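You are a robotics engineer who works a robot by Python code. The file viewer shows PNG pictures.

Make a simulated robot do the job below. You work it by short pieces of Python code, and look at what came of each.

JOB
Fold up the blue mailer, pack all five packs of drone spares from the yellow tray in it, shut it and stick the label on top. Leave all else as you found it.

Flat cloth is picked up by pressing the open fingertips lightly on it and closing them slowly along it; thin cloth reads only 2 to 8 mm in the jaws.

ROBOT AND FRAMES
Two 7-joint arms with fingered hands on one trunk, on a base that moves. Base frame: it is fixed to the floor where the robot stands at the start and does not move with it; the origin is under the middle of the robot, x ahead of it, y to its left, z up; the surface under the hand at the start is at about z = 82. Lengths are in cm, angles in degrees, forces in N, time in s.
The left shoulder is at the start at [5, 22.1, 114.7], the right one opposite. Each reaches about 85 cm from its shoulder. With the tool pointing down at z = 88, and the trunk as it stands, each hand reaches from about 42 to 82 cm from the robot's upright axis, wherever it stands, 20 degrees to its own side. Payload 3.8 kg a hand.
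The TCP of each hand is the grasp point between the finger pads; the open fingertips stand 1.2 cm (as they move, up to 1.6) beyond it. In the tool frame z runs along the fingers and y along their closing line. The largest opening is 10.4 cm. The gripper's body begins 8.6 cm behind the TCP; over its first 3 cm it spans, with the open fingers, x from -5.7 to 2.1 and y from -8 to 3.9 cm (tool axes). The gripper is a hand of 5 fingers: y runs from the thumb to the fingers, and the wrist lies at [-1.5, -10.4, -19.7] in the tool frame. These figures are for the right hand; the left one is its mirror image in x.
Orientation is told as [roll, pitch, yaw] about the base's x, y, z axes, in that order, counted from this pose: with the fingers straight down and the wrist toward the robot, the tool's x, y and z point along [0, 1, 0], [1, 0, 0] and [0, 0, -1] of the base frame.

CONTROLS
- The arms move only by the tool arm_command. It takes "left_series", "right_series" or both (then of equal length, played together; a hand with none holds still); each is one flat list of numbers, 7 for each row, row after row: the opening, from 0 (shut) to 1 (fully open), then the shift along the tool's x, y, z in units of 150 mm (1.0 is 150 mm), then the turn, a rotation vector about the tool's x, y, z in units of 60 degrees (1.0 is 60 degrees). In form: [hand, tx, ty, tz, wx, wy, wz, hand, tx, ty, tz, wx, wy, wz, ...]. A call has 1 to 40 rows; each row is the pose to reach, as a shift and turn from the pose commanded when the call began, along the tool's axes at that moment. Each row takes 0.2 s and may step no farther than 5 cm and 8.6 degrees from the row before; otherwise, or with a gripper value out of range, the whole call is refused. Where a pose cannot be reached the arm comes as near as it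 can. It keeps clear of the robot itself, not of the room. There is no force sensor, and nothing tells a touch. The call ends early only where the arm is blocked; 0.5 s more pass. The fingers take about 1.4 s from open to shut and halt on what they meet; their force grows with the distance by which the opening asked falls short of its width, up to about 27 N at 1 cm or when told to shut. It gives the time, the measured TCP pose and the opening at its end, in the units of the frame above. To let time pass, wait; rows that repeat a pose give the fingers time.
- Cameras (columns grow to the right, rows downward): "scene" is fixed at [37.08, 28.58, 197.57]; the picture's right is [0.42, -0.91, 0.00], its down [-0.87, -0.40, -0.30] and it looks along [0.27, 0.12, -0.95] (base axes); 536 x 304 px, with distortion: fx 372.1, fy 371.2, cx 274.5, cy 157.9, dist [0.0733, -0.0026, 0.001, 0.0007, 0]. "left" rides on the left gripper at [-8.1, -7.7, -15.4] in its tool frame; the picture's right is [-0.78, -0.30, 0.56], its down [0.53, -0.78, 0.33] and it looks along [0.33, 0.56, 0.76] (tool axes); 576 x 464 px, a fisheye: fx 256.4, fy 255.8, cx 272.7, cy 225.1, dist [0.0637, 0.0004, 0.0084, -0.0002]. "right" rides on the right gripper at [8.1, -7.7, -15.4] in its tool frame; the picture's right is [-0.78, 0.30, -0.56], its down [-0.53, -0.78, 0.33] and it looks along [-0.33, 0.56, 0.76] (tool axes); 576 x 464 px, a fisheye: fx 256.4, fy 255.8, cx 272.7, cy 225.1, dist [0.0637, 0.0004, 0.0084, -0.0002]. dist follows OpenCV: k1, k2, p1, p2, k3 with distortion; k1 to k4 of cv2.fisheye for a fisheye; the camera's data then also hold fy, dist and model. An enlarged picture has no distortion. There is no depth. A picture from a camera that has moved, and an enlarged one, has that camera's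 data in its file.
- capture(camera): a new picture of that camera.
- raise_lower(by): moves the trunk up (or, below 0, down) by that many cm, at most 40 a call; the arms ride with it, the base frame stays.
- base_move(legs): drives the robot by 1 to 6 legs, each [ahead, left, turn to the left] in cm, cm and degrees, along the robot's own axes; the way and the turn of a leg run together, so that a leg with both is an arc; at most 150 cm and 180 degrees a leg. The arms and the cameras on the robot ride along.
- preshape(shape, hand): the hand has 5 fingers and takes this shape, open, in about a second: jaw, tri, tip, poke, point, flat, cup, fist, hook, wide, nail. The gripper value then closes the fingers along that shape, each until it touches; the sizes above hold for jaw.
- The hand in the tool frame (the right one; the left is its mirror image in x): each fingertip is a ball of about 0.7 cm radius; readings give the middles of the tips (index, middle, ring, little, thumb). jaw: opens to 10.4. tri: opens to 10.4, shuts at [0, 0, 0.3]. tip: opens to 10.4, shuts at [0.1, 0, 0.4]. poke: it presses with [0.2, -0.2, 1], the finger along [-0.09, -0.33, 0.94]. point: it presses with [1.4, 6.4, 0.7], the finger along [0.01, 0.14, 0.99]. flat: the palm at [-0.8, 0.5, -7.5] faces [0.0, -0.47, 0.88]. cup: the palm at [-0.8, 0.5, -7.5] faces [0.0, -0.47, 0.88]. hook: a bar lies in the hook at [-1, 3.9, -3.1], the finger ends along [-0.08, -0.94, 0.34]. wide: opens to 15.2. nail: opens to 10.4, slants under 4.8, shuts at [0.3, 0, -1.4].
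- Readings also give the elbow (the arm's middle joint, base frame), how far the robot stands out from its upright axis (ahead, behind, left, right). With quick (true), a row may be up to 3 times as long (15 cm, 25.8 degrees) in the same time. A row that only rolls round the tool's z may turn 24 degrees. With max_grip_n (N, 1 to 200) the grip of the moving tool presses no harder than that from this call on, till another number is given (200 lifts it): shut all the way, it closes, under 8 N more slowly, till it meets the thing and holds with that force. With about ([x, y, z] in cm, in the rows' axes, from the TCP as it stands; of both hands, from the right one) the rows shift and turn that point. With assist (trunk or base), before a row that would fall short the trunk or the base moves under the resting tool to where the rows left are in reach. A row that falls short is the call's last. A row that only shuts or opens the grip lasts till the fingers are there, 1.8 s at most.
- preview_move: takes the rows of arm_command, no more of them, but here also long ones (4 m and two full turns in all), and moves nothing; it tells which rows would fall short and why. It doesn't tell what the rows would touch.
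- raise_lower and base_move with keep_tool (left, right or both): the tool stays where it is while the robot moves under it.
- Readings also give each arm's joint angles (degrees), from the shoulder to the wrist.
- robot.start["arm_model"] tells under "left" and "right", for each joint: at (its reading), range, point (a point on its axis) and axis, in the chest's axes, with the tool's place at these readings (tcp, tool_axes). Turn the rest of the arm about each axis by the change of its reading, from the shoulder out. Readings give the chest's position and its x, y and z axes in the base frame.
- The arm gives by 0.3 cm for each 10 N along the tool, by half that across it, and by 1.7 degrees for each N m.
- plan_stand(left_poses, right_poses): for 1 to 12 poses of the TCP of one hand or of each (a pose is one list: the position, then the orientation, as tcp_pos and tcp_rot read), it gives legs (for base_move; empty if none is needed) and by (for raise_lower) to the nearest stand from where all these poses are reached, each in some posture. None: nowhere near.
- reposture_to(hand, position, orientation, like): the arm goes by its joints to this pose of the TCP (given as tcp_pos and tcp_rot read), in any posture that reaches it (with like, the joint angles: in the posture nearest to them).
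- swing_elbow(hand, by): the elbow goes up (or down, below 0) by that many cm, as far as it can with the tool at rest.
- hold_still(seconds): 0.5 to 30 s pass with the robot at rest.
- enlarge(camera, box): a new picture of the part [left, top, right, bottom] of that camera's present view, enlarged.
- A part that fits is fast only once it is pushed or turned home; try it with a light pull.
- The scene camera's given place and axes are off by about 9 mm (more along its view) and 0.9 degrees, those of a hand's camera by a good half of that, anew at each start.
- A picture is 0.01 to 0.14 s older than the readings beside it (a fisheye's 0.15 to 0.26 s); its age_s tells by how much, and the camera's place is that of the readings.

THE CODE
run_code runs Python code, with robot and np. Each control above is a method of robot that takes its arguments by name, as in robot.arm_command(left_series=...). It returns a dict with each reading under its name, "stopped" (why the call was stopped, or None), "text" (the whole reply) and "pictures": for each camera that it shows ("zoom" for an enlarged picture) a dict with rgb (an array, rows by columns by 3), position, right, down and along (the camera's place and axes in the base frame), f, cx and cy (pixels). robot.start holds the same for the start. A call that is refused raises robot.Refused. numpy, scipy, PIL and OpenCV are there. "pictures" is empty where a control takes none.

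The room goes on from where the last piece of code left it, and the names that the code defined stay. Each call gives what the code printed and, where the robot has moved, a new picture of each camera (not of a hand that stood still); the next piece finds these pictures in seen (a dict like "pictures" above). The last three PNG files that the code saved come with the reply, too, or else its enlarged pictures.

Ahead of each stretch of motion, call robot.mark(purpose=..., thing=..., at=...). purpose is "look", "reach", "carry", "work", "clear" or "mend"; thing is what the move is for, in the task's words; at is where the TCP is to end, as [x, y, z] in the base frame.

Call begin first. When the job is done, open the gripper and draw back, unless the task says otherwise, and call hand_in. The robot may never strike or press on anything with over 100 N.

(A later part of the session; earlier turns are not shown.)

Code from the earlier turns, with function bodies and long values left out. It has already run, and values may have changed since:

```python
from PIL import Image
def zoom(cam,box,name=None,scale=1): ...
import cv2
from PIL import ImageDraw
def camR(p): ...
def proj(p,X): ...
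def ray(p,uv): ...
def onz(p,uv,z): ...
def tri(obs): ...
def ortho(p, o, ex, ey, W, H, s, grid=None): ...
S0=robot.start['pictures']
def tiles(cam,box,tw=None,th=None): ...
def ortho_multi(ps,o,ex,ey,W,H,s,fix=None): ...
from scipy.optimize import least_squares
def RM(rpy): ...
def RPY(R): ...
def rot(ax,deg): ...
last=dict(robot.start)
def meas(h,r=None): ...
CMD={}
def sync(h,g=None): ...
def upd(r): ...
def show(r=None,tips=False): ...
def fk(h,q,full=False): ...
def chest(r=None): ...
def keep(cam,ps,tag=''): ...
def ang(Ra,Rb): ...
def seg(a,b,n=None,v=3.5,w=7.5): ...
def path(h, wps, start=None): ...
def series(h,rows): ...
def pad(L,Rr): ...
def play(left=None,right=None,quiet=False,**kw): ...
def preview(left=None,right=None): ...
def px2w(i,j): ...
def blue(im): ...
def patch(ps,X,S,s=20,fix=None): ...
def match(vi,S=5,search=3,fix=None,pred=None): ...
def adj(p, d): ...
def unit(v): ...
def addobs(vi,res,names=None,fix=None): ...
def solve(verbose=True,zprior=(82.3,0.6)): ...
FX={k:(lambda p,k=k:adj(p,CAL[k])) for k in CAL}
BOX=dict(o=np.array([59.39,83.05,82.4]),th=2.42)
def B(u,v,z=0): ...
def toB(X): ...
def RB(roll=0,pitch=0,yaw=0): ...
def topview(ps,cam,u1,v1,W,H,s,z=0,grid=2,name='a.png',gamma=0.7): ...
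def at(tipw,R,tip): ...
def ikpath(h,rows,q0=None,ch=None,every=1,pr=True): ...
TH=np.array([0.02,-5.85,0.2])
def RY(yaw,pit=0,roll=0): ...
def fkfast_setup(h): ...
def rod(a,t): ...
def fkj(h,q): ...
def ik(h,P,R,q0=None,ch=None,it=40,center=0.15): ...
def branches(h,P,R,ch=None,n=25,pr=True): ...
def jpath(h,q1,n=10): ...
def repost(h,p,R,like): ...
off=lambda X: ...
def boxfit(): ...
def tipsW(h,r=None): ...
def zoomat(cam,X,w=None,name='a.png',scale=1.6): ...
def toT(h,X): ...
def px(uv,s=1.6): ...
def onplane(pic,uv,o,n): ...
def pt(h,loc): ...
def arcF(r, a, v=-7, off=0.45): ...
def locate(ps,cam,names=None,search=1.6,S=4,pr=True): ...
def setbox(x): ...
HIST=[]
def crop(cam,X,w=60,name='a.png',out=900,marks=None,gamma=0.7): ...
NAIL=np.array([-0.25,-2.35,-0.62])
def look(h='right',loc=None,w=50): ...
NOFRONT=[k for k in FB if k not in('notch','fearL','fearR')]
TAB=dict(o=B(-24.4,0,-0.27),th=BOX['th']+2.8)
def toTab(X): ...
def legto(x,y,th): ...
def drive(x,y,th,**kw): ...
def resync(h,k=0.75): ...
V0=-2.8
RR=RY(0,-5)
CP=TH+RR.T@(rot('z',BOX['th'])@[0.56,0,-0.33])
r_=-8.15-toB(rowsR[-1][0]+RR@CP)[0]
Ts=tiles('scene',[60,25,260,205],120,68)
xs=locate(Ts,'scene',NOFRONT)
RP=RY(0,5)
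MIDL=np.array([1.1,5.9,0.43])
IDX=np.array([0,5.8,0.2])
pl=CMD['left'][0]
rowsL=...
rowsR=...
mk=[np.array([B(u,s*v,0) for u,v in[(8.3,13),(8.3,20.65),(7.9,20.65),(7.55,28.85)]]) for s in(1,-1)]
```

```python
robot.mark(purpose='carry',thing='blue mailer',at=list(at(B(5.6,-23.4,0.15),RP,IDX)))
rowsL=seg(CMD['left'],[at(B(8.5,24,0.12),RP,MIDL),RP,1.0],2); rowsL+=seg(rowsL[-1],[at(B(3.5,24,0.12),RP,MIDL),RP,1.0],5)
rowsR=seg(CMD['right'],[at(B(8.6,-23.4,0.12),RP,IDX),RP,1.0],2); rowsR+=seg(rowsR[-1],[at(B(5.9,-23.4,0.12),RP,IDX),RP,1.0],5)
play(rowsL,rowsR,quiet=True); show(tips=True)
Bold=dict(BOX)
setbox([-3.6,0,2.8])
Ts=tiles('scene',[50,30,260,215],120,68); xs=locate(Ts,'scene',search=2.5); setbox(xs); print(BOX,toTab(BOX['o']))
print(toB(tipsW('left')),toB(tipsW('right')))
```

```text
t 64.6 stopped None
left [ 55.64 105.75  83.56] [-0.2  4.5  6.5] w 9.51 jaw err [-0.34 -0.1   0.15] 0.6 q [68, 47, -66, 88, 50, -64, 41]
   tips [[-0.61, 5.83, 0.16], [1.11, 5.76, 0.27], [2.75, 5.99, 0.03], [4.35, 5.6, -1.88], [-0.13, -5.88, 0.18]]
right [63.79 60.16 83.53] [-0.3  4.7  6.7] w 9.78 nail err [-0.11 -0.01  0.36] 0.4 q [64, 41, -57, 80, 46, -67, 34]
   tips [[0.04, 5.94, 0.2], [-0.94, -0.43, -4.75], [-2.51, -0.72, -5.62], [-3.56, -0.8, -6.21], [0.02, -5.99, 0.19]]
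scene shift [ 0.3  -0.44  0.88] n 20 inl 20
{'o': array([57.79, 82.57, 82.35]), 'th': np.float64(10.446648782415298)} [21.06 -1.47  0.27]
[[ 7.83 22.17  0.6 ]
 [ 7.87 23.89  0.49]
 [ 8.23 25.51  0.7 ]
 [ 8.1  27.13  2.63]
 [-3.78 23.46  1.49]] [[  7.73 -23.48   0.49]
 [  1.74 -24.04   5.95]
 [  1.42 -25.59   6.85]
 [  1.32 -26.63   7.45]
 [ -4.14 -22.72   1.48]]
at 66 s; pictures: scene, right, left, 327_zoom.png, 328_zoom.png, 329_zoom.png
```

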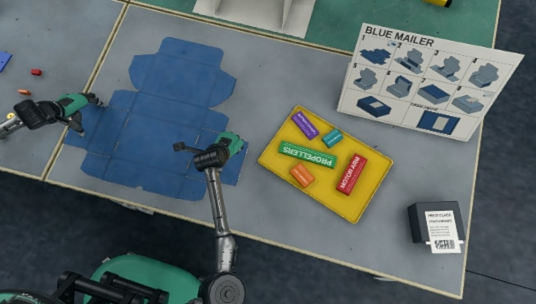

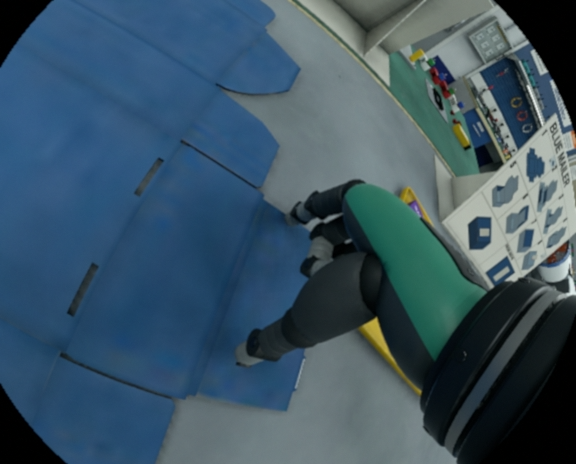

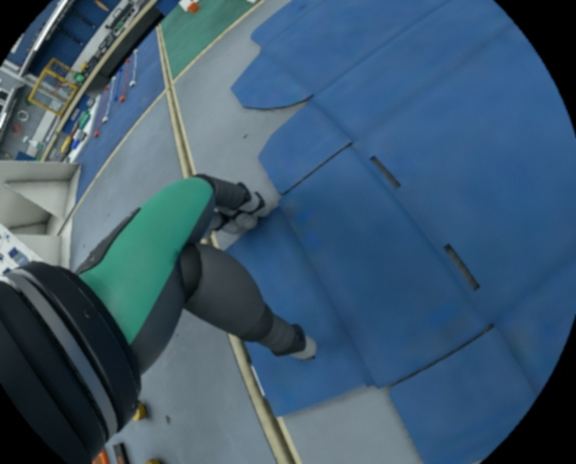

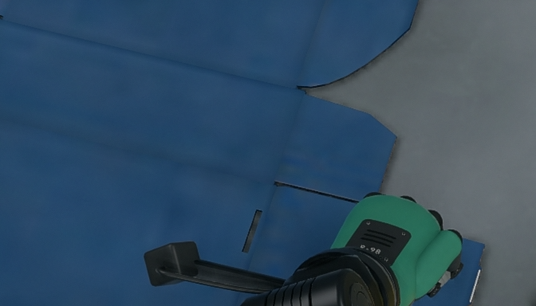

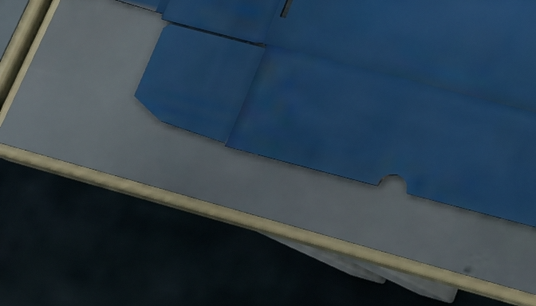

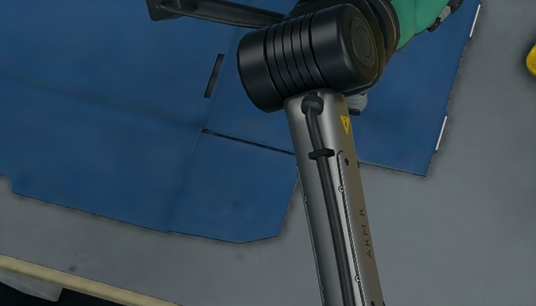

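```python
Tr=tiles('right',[0,0,330,464],170,137); xr=locate(Tr,'right')
Tl=tiles('left',[230,0,576,464],170,137); xl=locate(Tl,'left')
mk=[np.array([B(u,s*v,0) for u,v in[(8.3,13),(8.3,20.65),(7.9,20.65),(7.55,28.85)]]) for s in(1,-1)]
crop('right',tipsW('right')[0],60,'a.png',600,marks=mk+[tipsW('right')[0]]);crop('left',tipsW('left')[0],60,'b.png',600,marks=mk+[tipsW('left')[0]]);
```

```text
right shift [-0.18  0.19 -0.36] n 13 inl 8
left shift [-0.02  0.08 -0.21] n 15 inl 6
at 72 s; pictures: a.png, b.png
```

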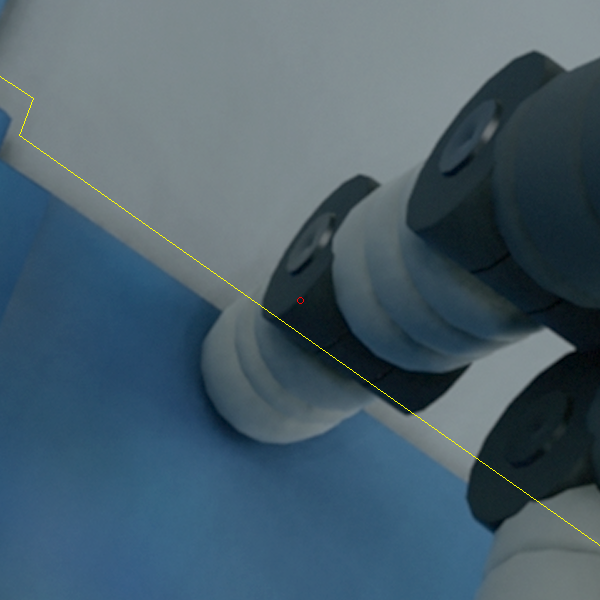

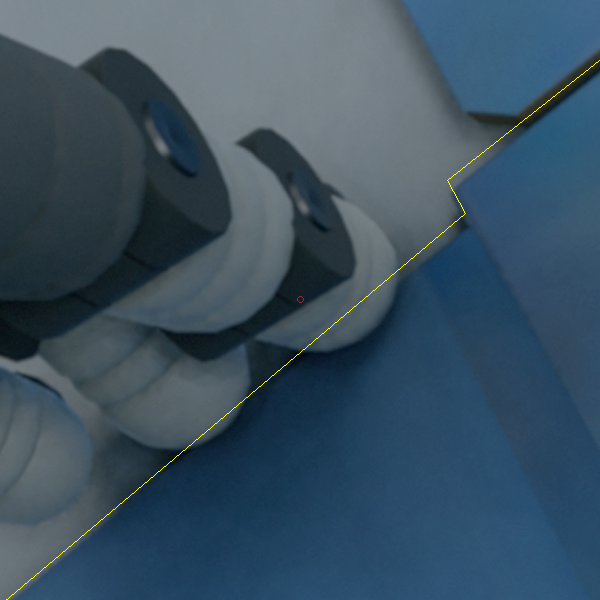

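```python
setbox([-0.12,0.1,-0.15])
RP=RY(-2,8); NI=np.array([0.2,2.35,-0.55]); NIL=NI*[-1,1,1]
robot.mark(purpose='mend',thing='blue mailer',at=list(at(B(8.4,-23.6,-0.45),RP,NI)))
up=np.array([0,0,1.6]); du=rot('z',BOX['th'])[:,0]
play(path('left',[(CMD['left'][0]+up+du*1.0,None,None,1.0)]),path('right',[(CMD['right'][0]+up+du*1.0,None,None,1.0)]),quiet=True)
upd(robot.preshape(shape='nail',hand='left')); resync('left');resync('right')
rowsL=seg(CMD['left'],[at(B(8.7,23.4,2.2),RP,NIL),RP,0.42],5)+[]; rowsL+=path('left',[(at(B(8.6,23.4,0.6),RP,NIL),RP,0.42,0.8),(at(B(8.5,23.4,-0.45),RP,NIL),RP,0.42,0.4)],rowsL[-1])
rowsR=seg(CMD['right'],[at(B(8.7,-23.6,2.2),RP,NI),RP,0.42],5); rowsR+=path('right',[(at(B(8.6,-23.6,0.6),RP,NI),RP,0.42,0.8),(at(B(8.5,-23.6,-0.45),RP,NI),RP,0.42,0.4)],rowsR[-1])
play(rowsL,rowsR,quiet=True); show(tips=True)
print(toB(tipsW('left'))[[0,4]],toB(tipsW('right'))[[0,4]],pt('left',NIL),pt('right',NI))
crop('right',tipsW('right')[0],70,'a.png',600,marks=mk+[tipsW('right')[0]]);crop('left',tipsW('left')[0],70,'b.png',600,marks=mk+[tipsW('left')[0]]);
```

```text
t 76.7 stopped None
left [ 59.57 107.03  81.72] [-0.1  7.8  8.4] w 4.31 nail err [ 0.14 -0.01  0.04] 0.3 q [72, 39, -67, 71, 53, -63, 34]
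   tips [[-0.14, 2.89, -1.38], [0.91, -0.28, -4.65], [2.5, -0.65, -5.43], [3.69, -0.9, -6.06], [-0.13, -2.95, -1.52]]
right [67.77 60.39 81.9 ] [0.1 7.9 7.9] w 4.3 nail err [-0.12 -0.02  0.22] 0.4 q [70, 31, -58, 60, 51, -64, 23]
   tips [[0.06, 2.84, -1.48], [-0.94, -0.43, -4.75], [-2.43, -0.74, -5.5], [-3.59, -0.79, -6.07], [0.12, -3.03, -1.58]]
[[ 9.29 23.41  0.35]
 [ 3.52 23.61  1.28]] [[  8.99 -23.78   0.63]
 [  3.2  -23.48   1.53]] [ 8.64 23.37 -0.4 ] [  8.38 -23.61  -0.23]
at 77 s; pictures: scene, right, left, a.png, b.png
```

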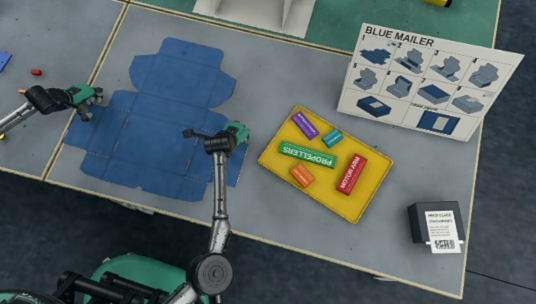

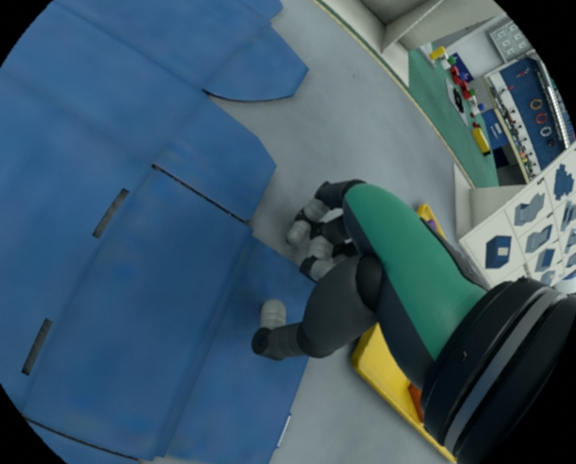

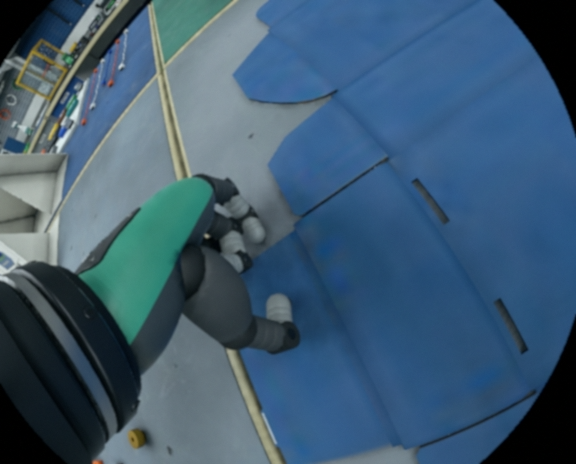

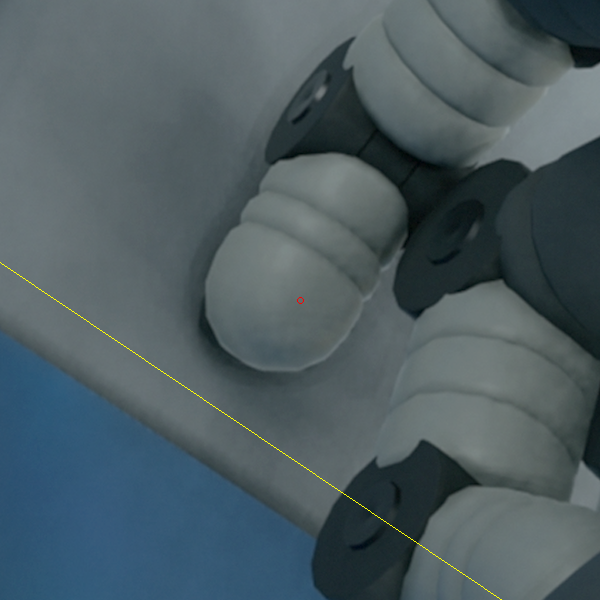

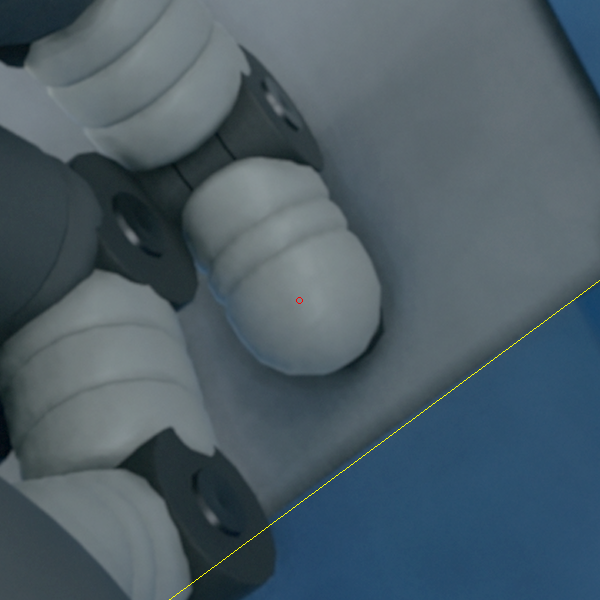

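```python
Ts=tiles('scene',[50,30,260,215],120,68); xs=locate(Ts,'scene'); setbox(xs); print(BOX,toTab(BOX['o']))
tgt=dict(o=TAB['o']+rot('z',TAB['th'])@[5.4,toTab(BOX['o'])[1],0.27],th=TAB['th'])
def Bt(u,v,z): return tgt['o']+rot('z',tgt['th'])@np.array([u,v,z])
eL=at(Bt(7.75,23.4,-0.58),RP,NIL); eR=at(Bt(7.7,-23.6,-0.42),RP,NI)
robot.mark(purpose='carry',thing='blue mailer',at=list(eR))
rowsL=seg(CMD['left'],[CMD['left'][0]-du*0.3+[0,0,-0.13],RP,0.42],1); rowsR=seg(CMD['right'],[CMD['right'][0]-du*0.3,RP,0.42],1)
for rows,e in((rowsL,eL),(rowsR,eR)):
    a=rows[-1][0]; 
    for s in [0.025,0.05,0.08,0.12,0.18,0.26,0.35,0.45,0.55,0.65,0.75,0.84,0.91,0.96,1.0]: rows.append([a+(e-a)*s,RP,0.42])
preview(rowsL,rowsR)
play(rowsL,rowsR,quiet=True); show(tips=True)
BOX.update(tgt); BOX['o']=BOX['o'].copy()
Ts=tiles('scene',[30,60,250,265],120,68); topview(Ts,'scene',41,31,62,59,14);
try: xs=locate(Ts,'scene',NOFRONT,search=2.5)
except Exception as e: print(e)
```

```text
scene shift [-0.1  -0.02 -0.27] n 19 inl 19
{'o': array([57.56, 82.61, 82.35]), 'th': np.float64(10.023928924038758)} [20.84 -1.39  0.27]
every row is in reach
left fingertips at the last pose, as now bent (base frame): [[46.7, 104.5, 82.6], [44.0, 105.2, 86.3], [43.5, 106.8, 87.2], [43.3, 107.9, 87.8], [41.0, 103.8, 83.5]]
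right fingertips at the last pose, as now bent (base frame): [[54.4, 58.1, 82.8], [51.7, 56.7, 86.6], [51.8, 55.1, 87.4], [51.9, 54.0, 88.0], [48.6, 57.2, 83.8]]
t 80.3 stopped None
left [ 43.83 104.34  81.76] [-0.1  7.6  8.6] w 4.44 nail err [0.15 0.08 0.21] 0.5 q [60, 63, -68, 115, 46, -68, 56]
   tips [[-0.11, 2.88, -1.43], [0.91, -0.28, -4.65], [2.5, -0.65, -5.43], [3.69, -0.9, -6.06], [-0.13, -2.95, -1.52]]
right [51.39 57.4  81.86] [0.1 7.8 7.9] w 4.33 nail err [-0.11 -0.11  0.15] 0.5 q [53, 61, -57, 110, 48, -68, 46]
   tips [[0.06, 2.84, -1.48], [-0.94, -0.43, -4.75], [-2.43, -0.74, -5.5], [-3.59, -0.79, -6.07], [0.12, -3.03, -1.58]]
scene shift [ 0.26 -0.1  -0.28] n 16 inl 15
at 80 s; pictures: scene, right, left, a.png
```

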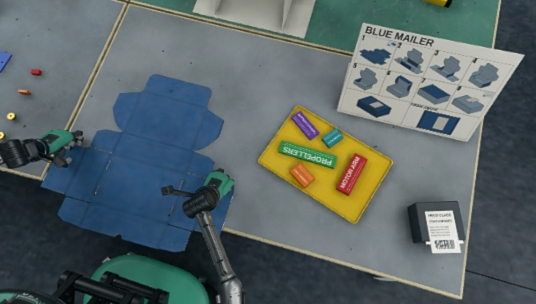

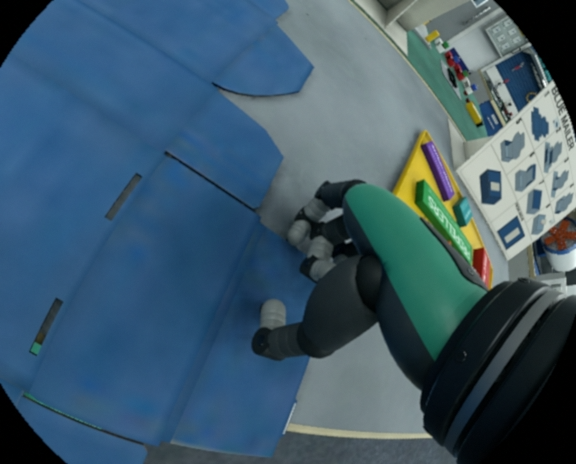

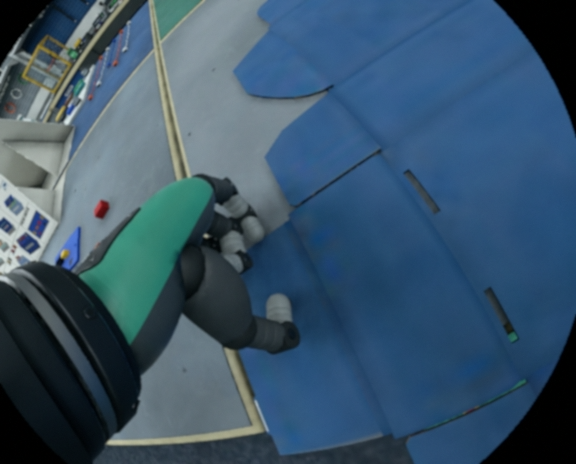

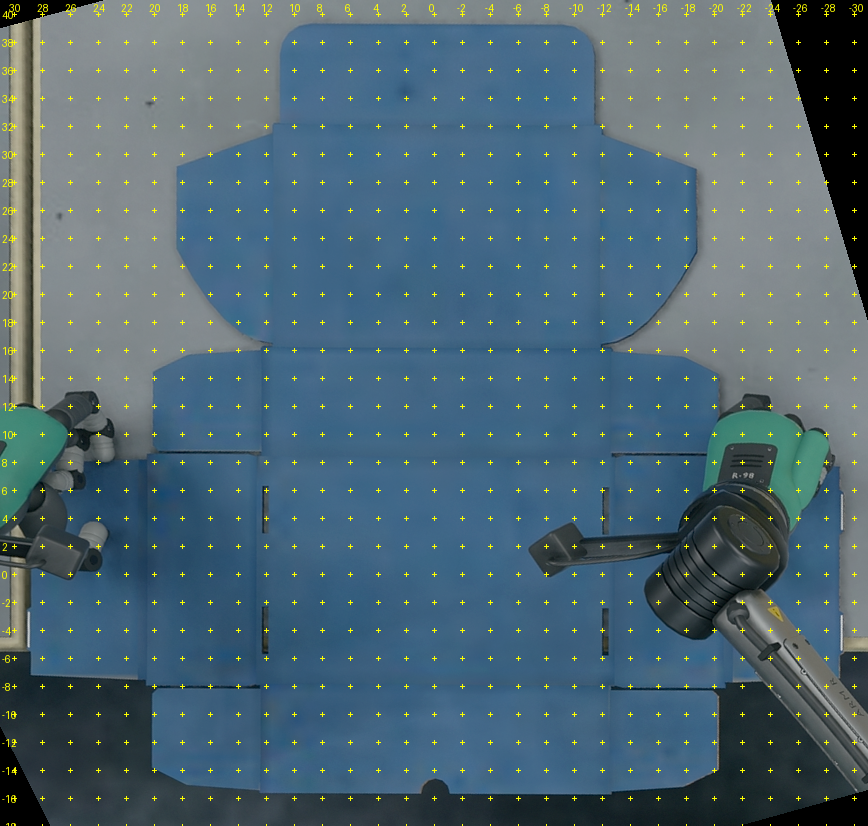

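```python
setbox(xs); print(BOX,toTab(BOX['o']))
du=rot('z',BOX['th'])[:,0]; dv=rot('z',BOX['th'])[:,1]; dz=np.array([0,0,1.])
x0,y0,t0=last['robot x, y, heading']; s=B(-62,0,0); Rz=rot('z',t0-BOX['th'])
def pre(p,R): return np.array([x0,y0,82.35])+Rz@(p-s),Rz@R
RL=RY(-75); RR=RY(3,-35)
pL,RL_=pre(B(2.5,6.5,4.5),RL); pR,RR_=pre(at(B(-18.2,-6,3.5),RR,NAIL),RR)
robot.mark(purpose='reach',thing="mailer's front wall",at=list(at(B(-18.2,-6,3.5),RR,NAIL)))
rowsL=path('left',[(CMD['left'][0]+du*0.5+dz*0.1,None,None,1),(CMD['left'][0]+du*0.9+dz*2.5,None,None,1.5),(pL,RL_,0.75,2.8)])
rowsR=path('right',[(CMD['right'][0]+du*0.5+dz*0.1,None,None,1),(CMD['right'][0]+du*0.9+dz*2.5,None,None,1.5),(pR,RR_,0.42,2.0)])
r=preview(rowsL,rowsR)
if 'every row' in r['text']:
    play(rowsL,rowsR,quiet=True)
    drive(s[0],s[1],BOX['th']); resync('left');resync('right'); show(tips=True)
    print(toB(tipsW('left')),toB(tipsW('right')))
    Ts=tiles('scene',[30,60,250,265],120,68); xs=locate(Ts,'scene',NOFRONT)
    Tl=tiles('left',[170,0,576,440],170,137); xl=locate(Tl,'left',NOFRONT)
    Tr=tiles('right',[0,100,330,330],170,137); xr=locate(Tr,'right',NOFRONT)
    crop('right',B(-15.9,0,0),150,'a.png',600,marks=[np.array([B(-15.9,v,0) for v in(-12.5,12.5)])])
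```

```text
{'o': array([42.6 , 79.99, 82.35]), 'th': np.float64(9.28542699568674)} [ 5.66 -1.49  0.27]
every row is in reach
left fingertips at the last pose, as now bent (base frame): [[61.9, 87.4, 88.3], [61.6, 90.8, 91.6], [63.0, 91.7, 92.4], [64.0, 92.3, 93.0], [59.7, 92.9, 88.4]]
right fingertips at the last pose, as now bent (base frame): [[45.4, 76.3, 89.7], [41.0, 74.5, 90.5], [40.6, 72.8, 90.9], [40.3, 71.6, 91.4], [40.5, 75.4, 86.4]]
robot [-18.52, 69.92, 9.5]
t 85.5 stopped None
left [44.01 87.32 87.05] [  0.1   0.1 -65.4] w 7.71 nail err [0.02 0.23 0.2 ] 0.1 q [79, 18, -62, 48, 92, -70, -55]
right [27.79 72.15 86.9 ] [  0.  -35.1  12.4] w 4.34 nail err [-0.05  0.1   0.21] 0.2 q [40, 42, -73, 131, -27, -79, 79]
t 85.5 stopped None
left [44.01 87.32 87.05] [  0.1   0.1 -65.4] w 7.71 nail err [0.   0.06 0.05] 0.0 q [79, 18, -62, 48, 92, -70, -55]
   tips [[-0.04, 4.66, 0.33], [0.91, -0.28, -4.65], [2.5, -0.65, -5.43], [3.69, -0.9, -6.06], [0.02, -4.64, 0.27]]
right [27.79 72.15 86.9 ] [  0.  -35.1  12.4] w 4.34 nail err [-0.01  0.03  0.05] 0.1 q [40, 42, -73, 131, -27, -79, 79]
   tips [[0.06, 2.84, -1.48], [-0.94, -0.43, -4.75], [-2.43, -0.74, -5.5], [-3.59, -0.79, -6.07], [0.12, -3.03, -1.58]]
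[[ 3.76  2.5   4.36]
 [ 3.37  7.5   9.35]
 [ 4.8   8.28 10.14]
 [ 5.88  8.83 10.77]
 [ 1.36 11.48  4.44]] [[-14.42  -5.21   7.4 ]
 [-18.91  -6.46   8.19]
 [-19.52  -7.98   8.63]
 [-19.82  -9.16   9.06]
 [-19.27  -5.41   4.1 ]]
scene shift [-0.02  0.02 -0.04] n 18 inl 18
left shift [-0.38 -0.06  0.03] n 11 inl 2
right shift [ 0.29  0.44 -1.53] n 7 inl 1
at 86 s; pictures: scene, right, left, a.png
```

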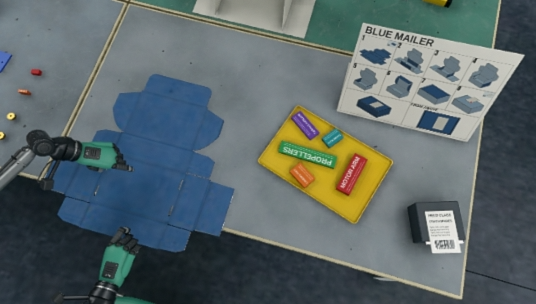

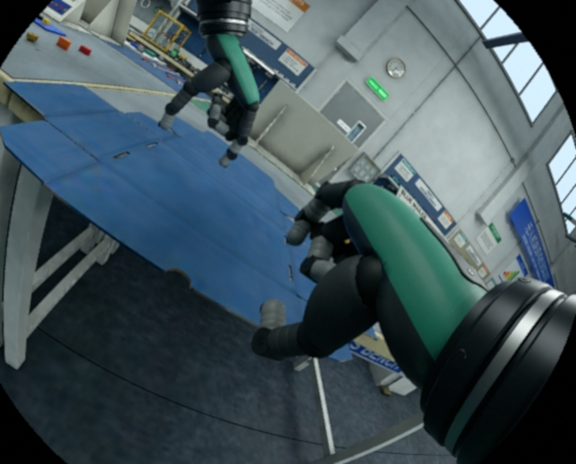

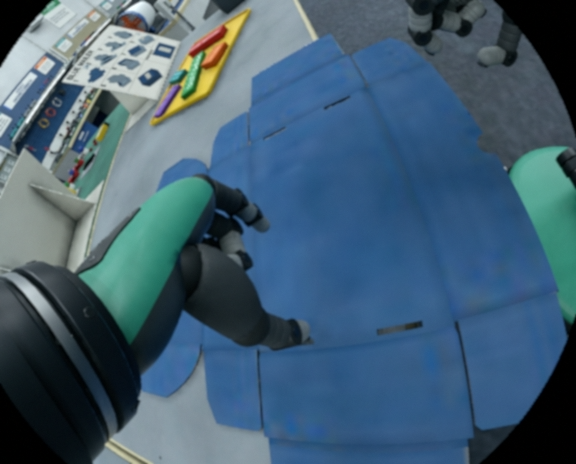

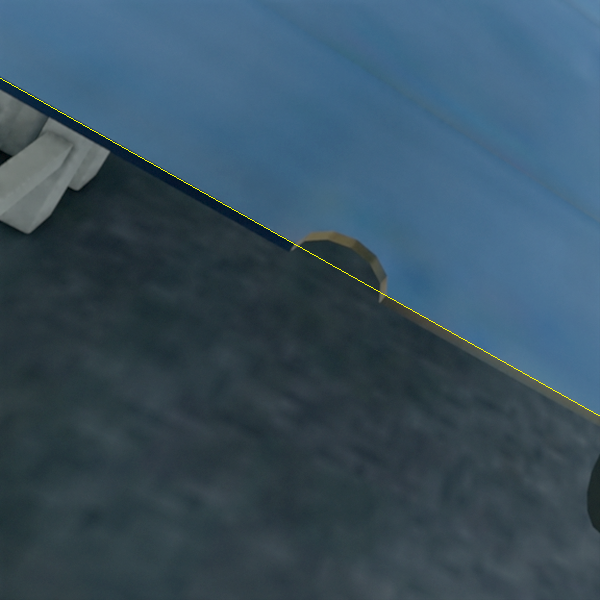

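```python
THN=np.array([0.0,-2.9,-1.47])   # thumb ball in the nail shape at 0.42
V0=-6
def ballF(r,a,v): return arcF(r,a,v,0.98)
robot.mark(purpose='reach',thing="mailer's front wall",at=list(at(B(-14.4,V0,-1.35),RR,THN)))
rowsL=path('left',[(B(2.5,6.5,2.0),RL,0.75,1.4),(B(2.5,6.5,0.55),RL,0.75,0.5)])
rowsR=path('right',[(at(B(-18.0,V0,0.2),RR,THN),RR,0.42,2.0),(at(B(-17.2,V0,-1.4),RR,THN),RR,0.42,1.0),(at(B(-14.4,V0,-1.35),RR,THN),RR,0.42,1.0)])
arc=[[at(ballF(6.25,a,V0),RR,THN),RR,0.42] for a in [1,6,13,22,32,43,54,65,76,86,95,102,107,110]]
r=preview(rowsL,rowsR+arc)
if 'every row' in r['text']:
    play(rowsL,rowsR,quiet=True)
    robot.mark(purpose='work',thing="mailer's front wall",at=list(arc[-1][0]))
    play(None,arc,quiet=True); show(tips=True)
    print(toB(tipsW('left'))[[0,4]],toB(tipsW('right'))[[0,4]])
```

```text
every row is in reach
left fingertips at the last pose, as now bent (base frame): [[46.1, 82.7, 82.4], [44.9, 87.5, 87.5], [46.2, 88.6, 88.3], [47.1, 89.1, 88.9], [42.2, 91.2, 82.5]]
right fingertips at the last pose, as now bent (base frame): [[41.5, 74.2, 91.8], [37.2, 72.2, 92.7], [36.9, 70.5, 93.1], [36.7, 69.3, 93.6], [36.7, 73.1, 88.5]]
t 90.8 stopped None
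left [44.29 86.83 83.44] [  0.1   0.  -65.7] w 7.53 nail err [0.27 0.02 0.54] 0.1 q [76, 15, -62, 44, 91, -67, -59]
   tips [[0.14, 4.18, 0.38], [0.8, -0.32, -5.12], [2.51, -0.7, -5.89], [3.68, -0.82, -6.49], [0.15, -4.17, 0.39]]
right [39.85 73.77 89.35] [  0.2 -35.1  12.4] w 4.33 nail err [-0.02  0.13  0.33] 0.3 q [51, 36, -66, 113, -13, -67, 74]
   tips [[0.06, 2.84, -1.48], [-0.94, -0.43, -4.75], [-2.43, -0.74, -5.5], [-3.59, -0.79, -6.07], [0.2, -2.92, -1.61]]
[[ 3.99  2.47  0.71]
 [ 1.83 10.54  0.7 ]] [[-2.25 -5.56  9.85]
 [-7.04 -5.68  6.64]]
at 91 s; pictures: scene, right, left
```

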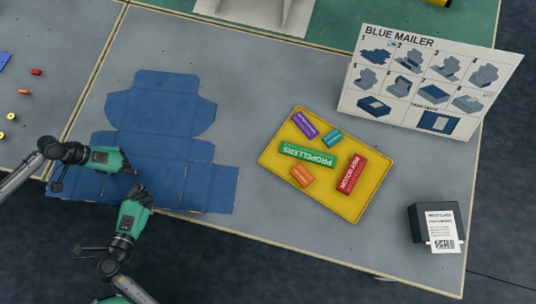

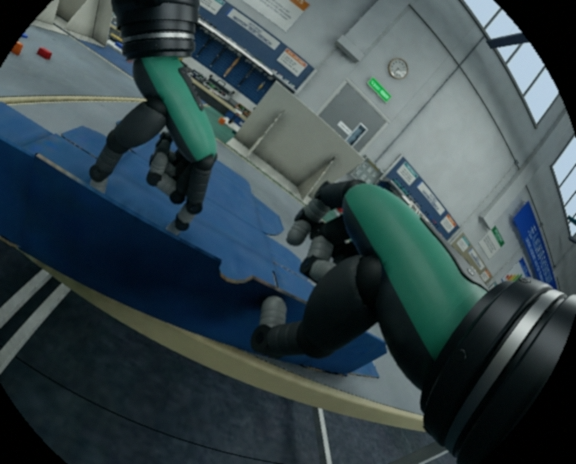

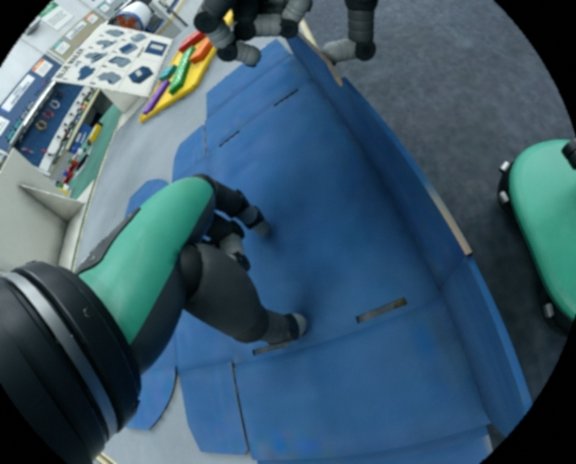

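```python
HW=7.75; UB=8.15
def mir(P,s): return [(u,v*s) for u,v in P]
# panel: parent, hinge point (u,v), outward direction, outline in flat coordinates
PAN={'base':(None,None,None,[(UB,12.8),(UB,-12.8),(-UB,-12.8),(-UB,12.8)]),
 'F':('base',(-UB,0),(-1,0),[(-UB,12.5),(-15.9,12.5),(-15.9,1.08),(-14.85,0),(-15.9,-1.08),(-15.9,-12.5),(-UB,-12.5)]),
 'K':('base',(UB,0),(1,0),[(UB,12.5),(15.95,12.5),(15.95,-12.5),(UB,-12.5)]),
 'lid':('K',(15.95,0),(1,0),[(15.95,11.75),(31.95,11.75),(31.95,-11.75),(15.95,-11.75)]),
 'tuck':('lid',(31.95,0),(1,0),[(31.95,11.25),(37,11.25),(38.4,10.6),(39.05,9.2),(39.05,-9.2),(38.4,-10.6),(37,-11.25),(31.95,-11.25)])}
for n,s in(('L',1),('R',-1)):
    PAN['eF'+n]=('F',(0,12.5*s),(0,s),mir([(-8.45,12.5),(-8.45,19.9),(-8.75,20.2),(-14.2,20.2),(-15.35,17.6),(-15.7,12.5)],s))
    PAN['eK'+n]=('K',(0,12.5*s),(0,s),mir([(8.45,12.5),(8.45,19.9),(8.75,20.2),(14.2,20.2),(15.4,17.6),(15.75,12.5)],s))
    PAN['S'+n]=('base',(0,12.8*s),(0,s),mir([(8.3,12.8),(8.3,20.65),(-8.3,20.65),(-8.3,12.8)],s))
    PAN['P'+n]=('S'+n,(0,20.65*s),(0,s),mir([(7.88,20.65),(7.88,21.25),(-7.88,21.25),(-7.88,20.65)],s))
    PAN['I'+n]=('P'+n,(0,21.25*s),(0,s),mir([(7.88,21.25),(7.58,28.85),(5.8,28.85),(5.7,29.12),(2.95,29.12),(2.85,28.85),(-2.85,28.85),(-2.95,29.12),(-5.7,29.12),(-5.8,28.85),(-7.58,28.85),(-7.88,21.25)],s))
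    PAN['D'+n]=('lid',(0,11.75*s),(0,s),mir([(31.25,11.75),(28.85,18.6),(23,18.6),(20,16.7),(17.9,14.8),(16.6,13.1),(16.25,11.75)],s))
    PAN['sb'+n]=('base',None,None,mir([(2.7,11.95),(6,11.95),(6,12.4),(2.7,12.4)],s))
    PAN['sf'+n]=('base',None,None,mir([(-2.7,11.95),(-6,11.95),(-6,12.4),(-2.7,12.4)],s))
ANG={k:0. for k in PAN}; HZ=-0.14
def xf(k,A=None):
    A=A or ANG; par,hp,od,_=PAN[k]
    if par is None: return np.eye(3),np.zeros(3)
    R,t=xf(par,A)
    if hp is None: return R,t
    h=np.array([hp[0],hp[1],HZ]); Rk=rot(np.cross([od[0],od[1],0],[0,0,1.]),A[k])
    return R@Rk,t+R@(h-Rk@h)
def PW(k,u,v,z=0,A=None):
    R,t=xf(k,A); return B(*(R@np.array([u,v,z],float)+t))
def wire(A=None,keys=None,z=0):
    out=[]
    for k in keys or PAN:
        P=np.array([PW(k,u,v,z,A) for u,v in PAN[k][3]]); P=np.r_[P,P[:1]]
        out.append(np.concatenate([np.linspace(P[i],P[i+1],6) for i in range(len(P)-1)]))
    return out
def view(cam,X=None,w=None,name='a.png',out=1000,A=None,marks=None,gamma=0.65,keys=None):
    X=B(0,0,4) if X is None else X
    if w is None and cam!='scene':
        p=FX[cam](robot.capture(camera=cam)['pictures'][cam]); s=out/576
        q=dict(p); q.update(rgb=cv2.resize(p['rgb'],None,fx=s,fy=s,interpolation=cv2.INTER_CUBIC),f=p['f']*s,fy=p['fy']*s,cx=(p['cx']+.5)*s-.5,cy=(p['cy']+.5)*s-.5)
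    elif cam=='scene':
        w=w or 170; p0=FX[cam](S0['scene']); uv=proj(p0,X)[0]; box=[uv[0]-w/2,uv[1]-w*.4,uv[0]+w/2,uv[1]+w*.4]
        ps=[FX[cam](p) for p in tiles(cam,box,*((120,68) if w>130 else (90,51)))]
        d=unit(np.array(X)-p0['position']); r_=unit(np.cross(d,rot('z',BOX['th'])[:,0])); dn=np.cross(d,r_); f=372*out/w*1.1; H=int(out*.8)
        q=dict(position=p0['position'],right=r_,down=dn,along=d,f=f,cx=out/2,cy=H/2)
        q['rgb']=ortho_multi(ps,p0['position']+100*(d-r_*out/2/f-dn*H/2/f),r_,dn,out*100/f+1e-6,H*100/f+1e-6,f/100)
    else: q=crop(cam,X,w,None,out)
    I=Image.fromarray((255*(q['rgb']/255.)**gamma).astype(np.uint8)); d=ImageDraw.Draw(I)
    for m in (wire(A,keys) if keys!=[] else [])+(marks or []):
        m=np.atleast_2d(m); ok=(m-q['position'])@q['along']>0.5; uv=proj(q,m)
        if len(m)==1: x,y=uv[0]; d.ellipse([x-3,y-3,x+3,y+3],outline=(255,0,0))
        else:
            for i in range(len(m)-1):
                if ok[i] and ok[i+1]: d.line([tuple(uv[i]),tuple(uv[i+1])],fill=(255,255,0))
    if name: I.save(name)
    HIST.append((last['t'],cam,q)); return q
setbox([1.2,0,8.5])
Ts=tiles('scene',[30,60,250,235],120,68)
xs=locate(Ts,'scene',[k for k in NOFRONT if k not in('cutLf','cutRf')],search=3); setbox(xs)
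xs=locate(Ts,'scene',[k for k in NOFRONT if k not in('cutLf','cutRf')]); setbox(xs); print(BOX,toTab(BOX['o']))
ANG['F']=100
qs=view('scene',B(5,0,0),210,'a.png'); ql=view('left',name='b.png'); qr=view('right',name='c.png')
```

```text
scene shift [ 1.04 -1.03  1.01] n 16 inl 16
scene shift [-0.    0.    0.02] n 16 inl 16
{'o': array([45.09, 79.52, 82.35]), 'th': np.float64(18.815835254823853)} [ 8.03 -2.36  0.27]
at 91 s; pictures: a.png, b.png, c.png
```

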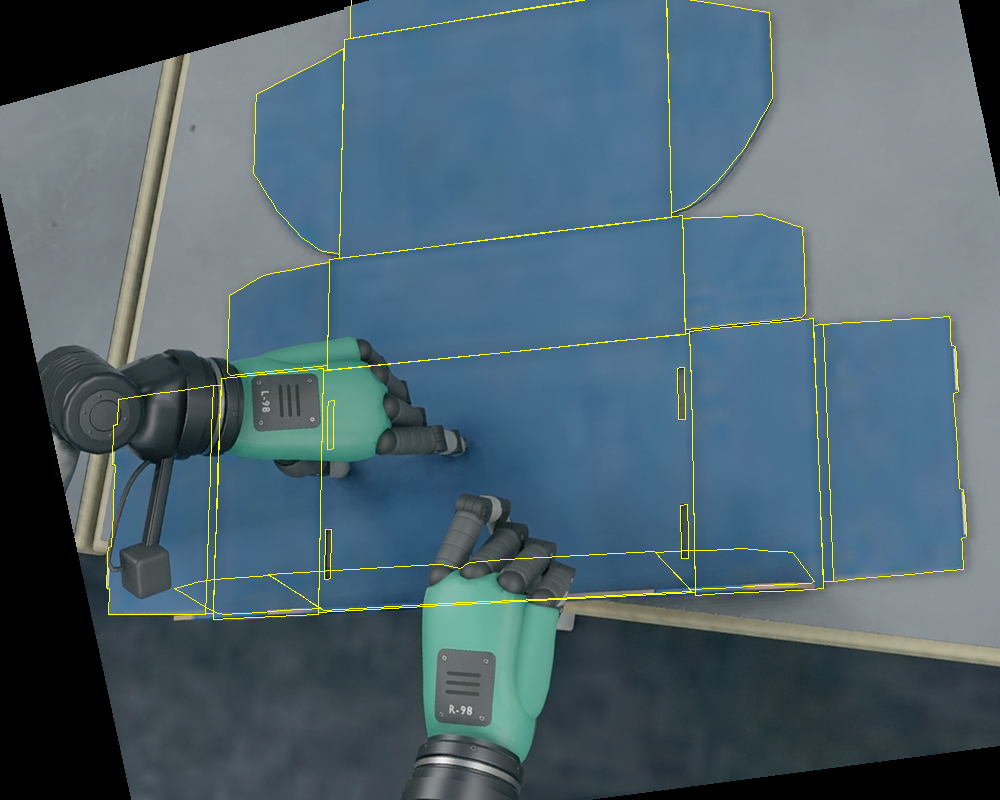

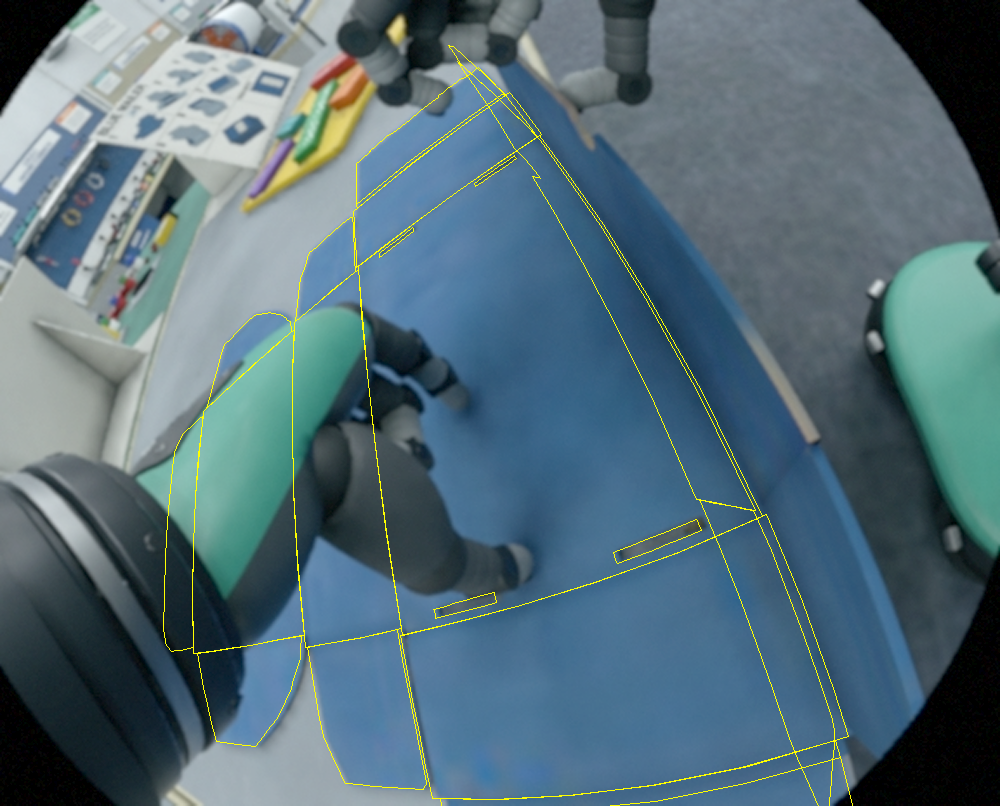

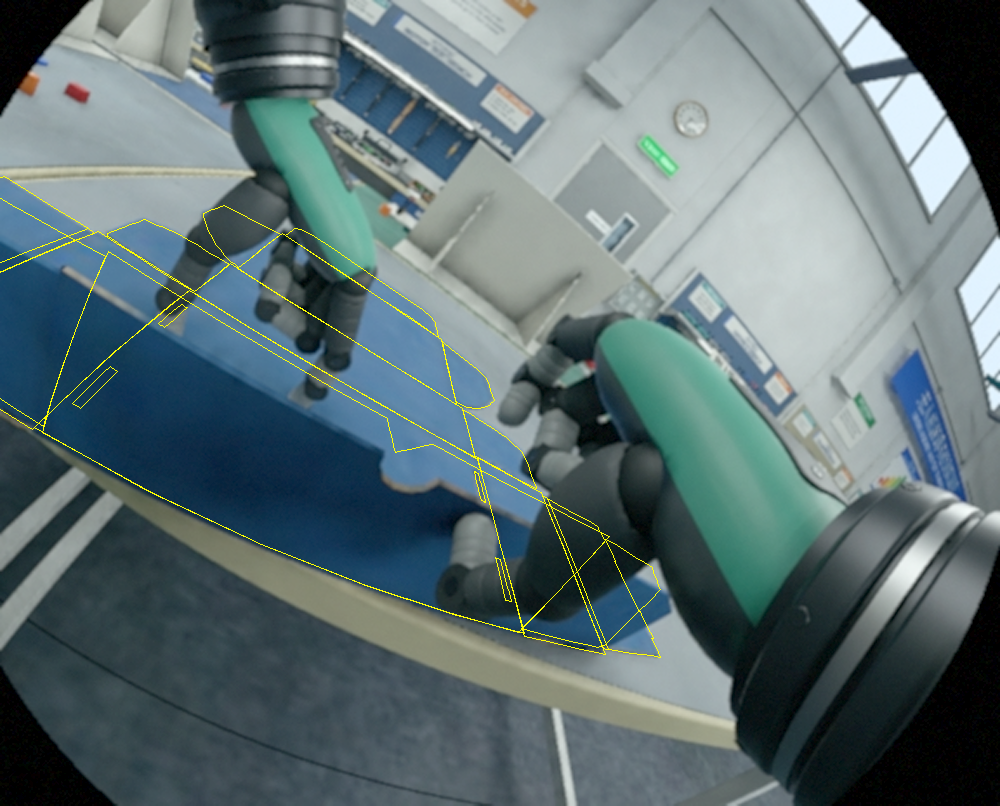

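```python
def fitang(k,obs,x0=None):
    # obs: (pic,px,(u,v,z)) on panel k ; one angle
    def f(x):
        A=dict(ANG); A[k]=x[0]; return np.concatenate([(proj(q,PW(k,*P,A=A))[0]-px_) for q,px_,P in obs])
    s=least_squares(f,[ANG[k] if x0 is None else x0]); print(k,s.x,'res',s.fun.round(0)); return s.x[0]
ANG['F']=fitang('F',[(ql,[808,443],(-15.9,12.5,0)),(qr,[70,268],(-15.9,12.5,0))])
print(toB(tipsW('left'))[[0,4]],toB(tipsW('right'))[[0,4]])
RR=RY(-3,-35); V0=-2.8
robot.mark(purpose='mend',thing="mailer's front wall",at=list(at(ballF(6.3,45,V0),RR,THN)))
b=toB(CMD['right'][0]+CMD['right'][1]@THN)
rowsR=path('right',[(at(ballF(6.4,72,b[1]+0.6),CMD['right'][1],THN),None,None,0.8),(at(ballF(6.3,58,-4.5),RY(-6,-35),THN),RY(-6,-35),None,1.0),(at(ballF(6.3,45,V0),RR,THN),RR,None,1.0)])
rowsL=seg(CMD['left'],[CMD['left'][0]-dz*0.4,CMD['left'][1],0.75],3)
play(rowsL,rowsR,quiet=True); show(tips=True)
ql=view('left',name='b.png'); qr=view('right',name='c.png')
```

```text
F [82.29] res [-1.  3. -5.  2.]
[[ 2.14  3.03  0.71]
 [ 1.35 11.34  0.7 ]] [[ -5.34  -3.87   9.85]
 [-10.08  -3.19   6.64]]
t 93.6 stopped None
left [44.41 86.78 83.45] [  0.2  -0.1 -65.7] w 7.77 nail err [ 0.39 -0.03  0.95] 0.2 q [76, 15, -62, 43, 91, -67, -59]
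   tips [[0.1, 4.24, 0.4], [0.9, -0.36, -4.79], [2.5, -0.68, -5.67], [3.67, -0.79, -6.31], [0.1, -4.33, 0.39]]
right [36.79 73.57 86.51] [  0.  -34.9  15.7] w 4.33 nail err [ 0.29  0.11 -0.06] 0.2 q [46, 40, -68, 117, -18, -65, 76]
   tips [[0.06, 2.84, -1.48], [-0.94, -0.43, -4.75], [-2.43, -0.74, -5.5], [-3.59, -0.79, -6.07], [0.09, -3.03, -1.55]]
at 94 s; pictures: scene, right, b.png, c.png
```

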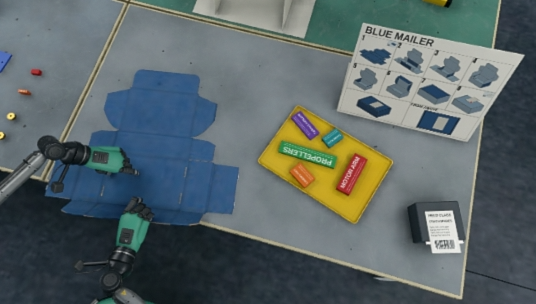

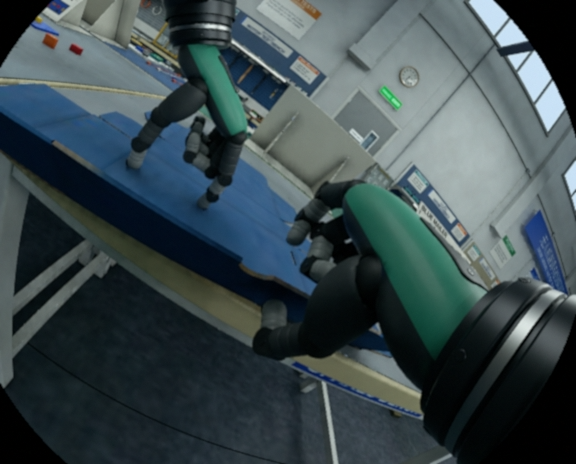

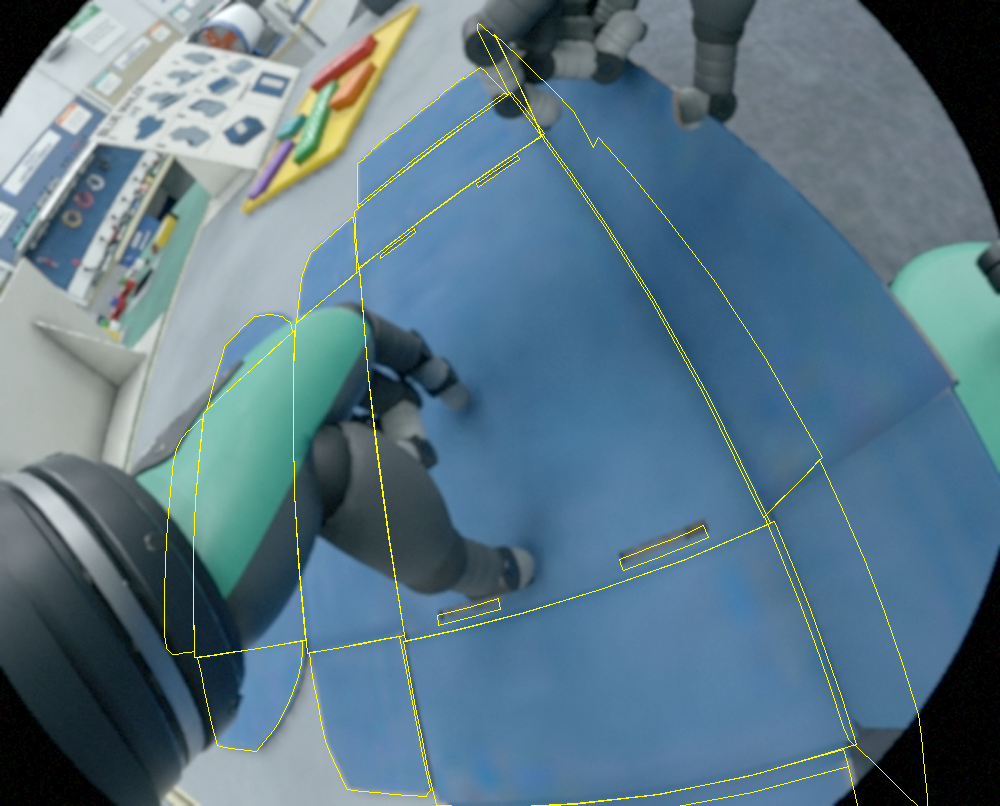

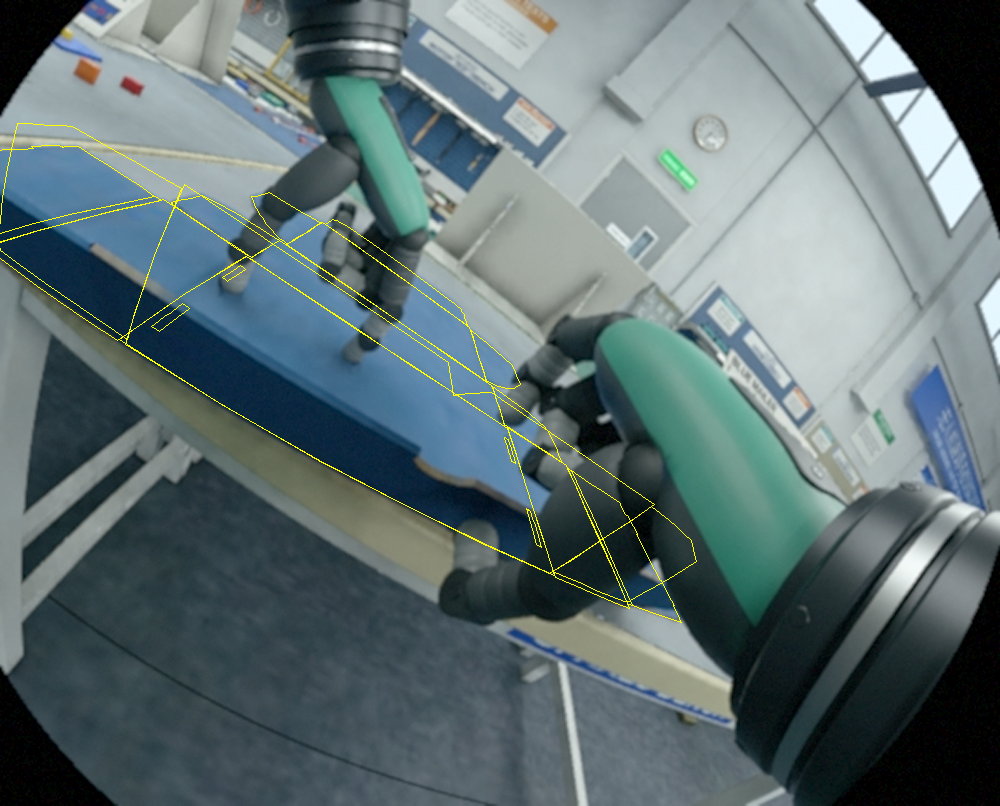

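```python
ANG['F']=fitang('F',[(ql,[952,383],(-15.9,12.5,0)),(qr,[97,243],(-15.9,12.5,0)),(qr,[420,450],(-15.9,1.08,0))])
R_,t_=xf('F'); b=R_.T@(toB(tipsW('right')[4])-t_); print('ball in wall coords',b)
crop('right',tipsW('right')[4],110,'a.png',700); crop('left',tipsW('right')[4],70,'b.png',700);
```

```text
F [51.23] res [5. 9. 1. 2. 5. 1.]
ball in wall coords [-14.26  -2.69  -1.62]
at 94 s; pictures: a.png, b.png
```

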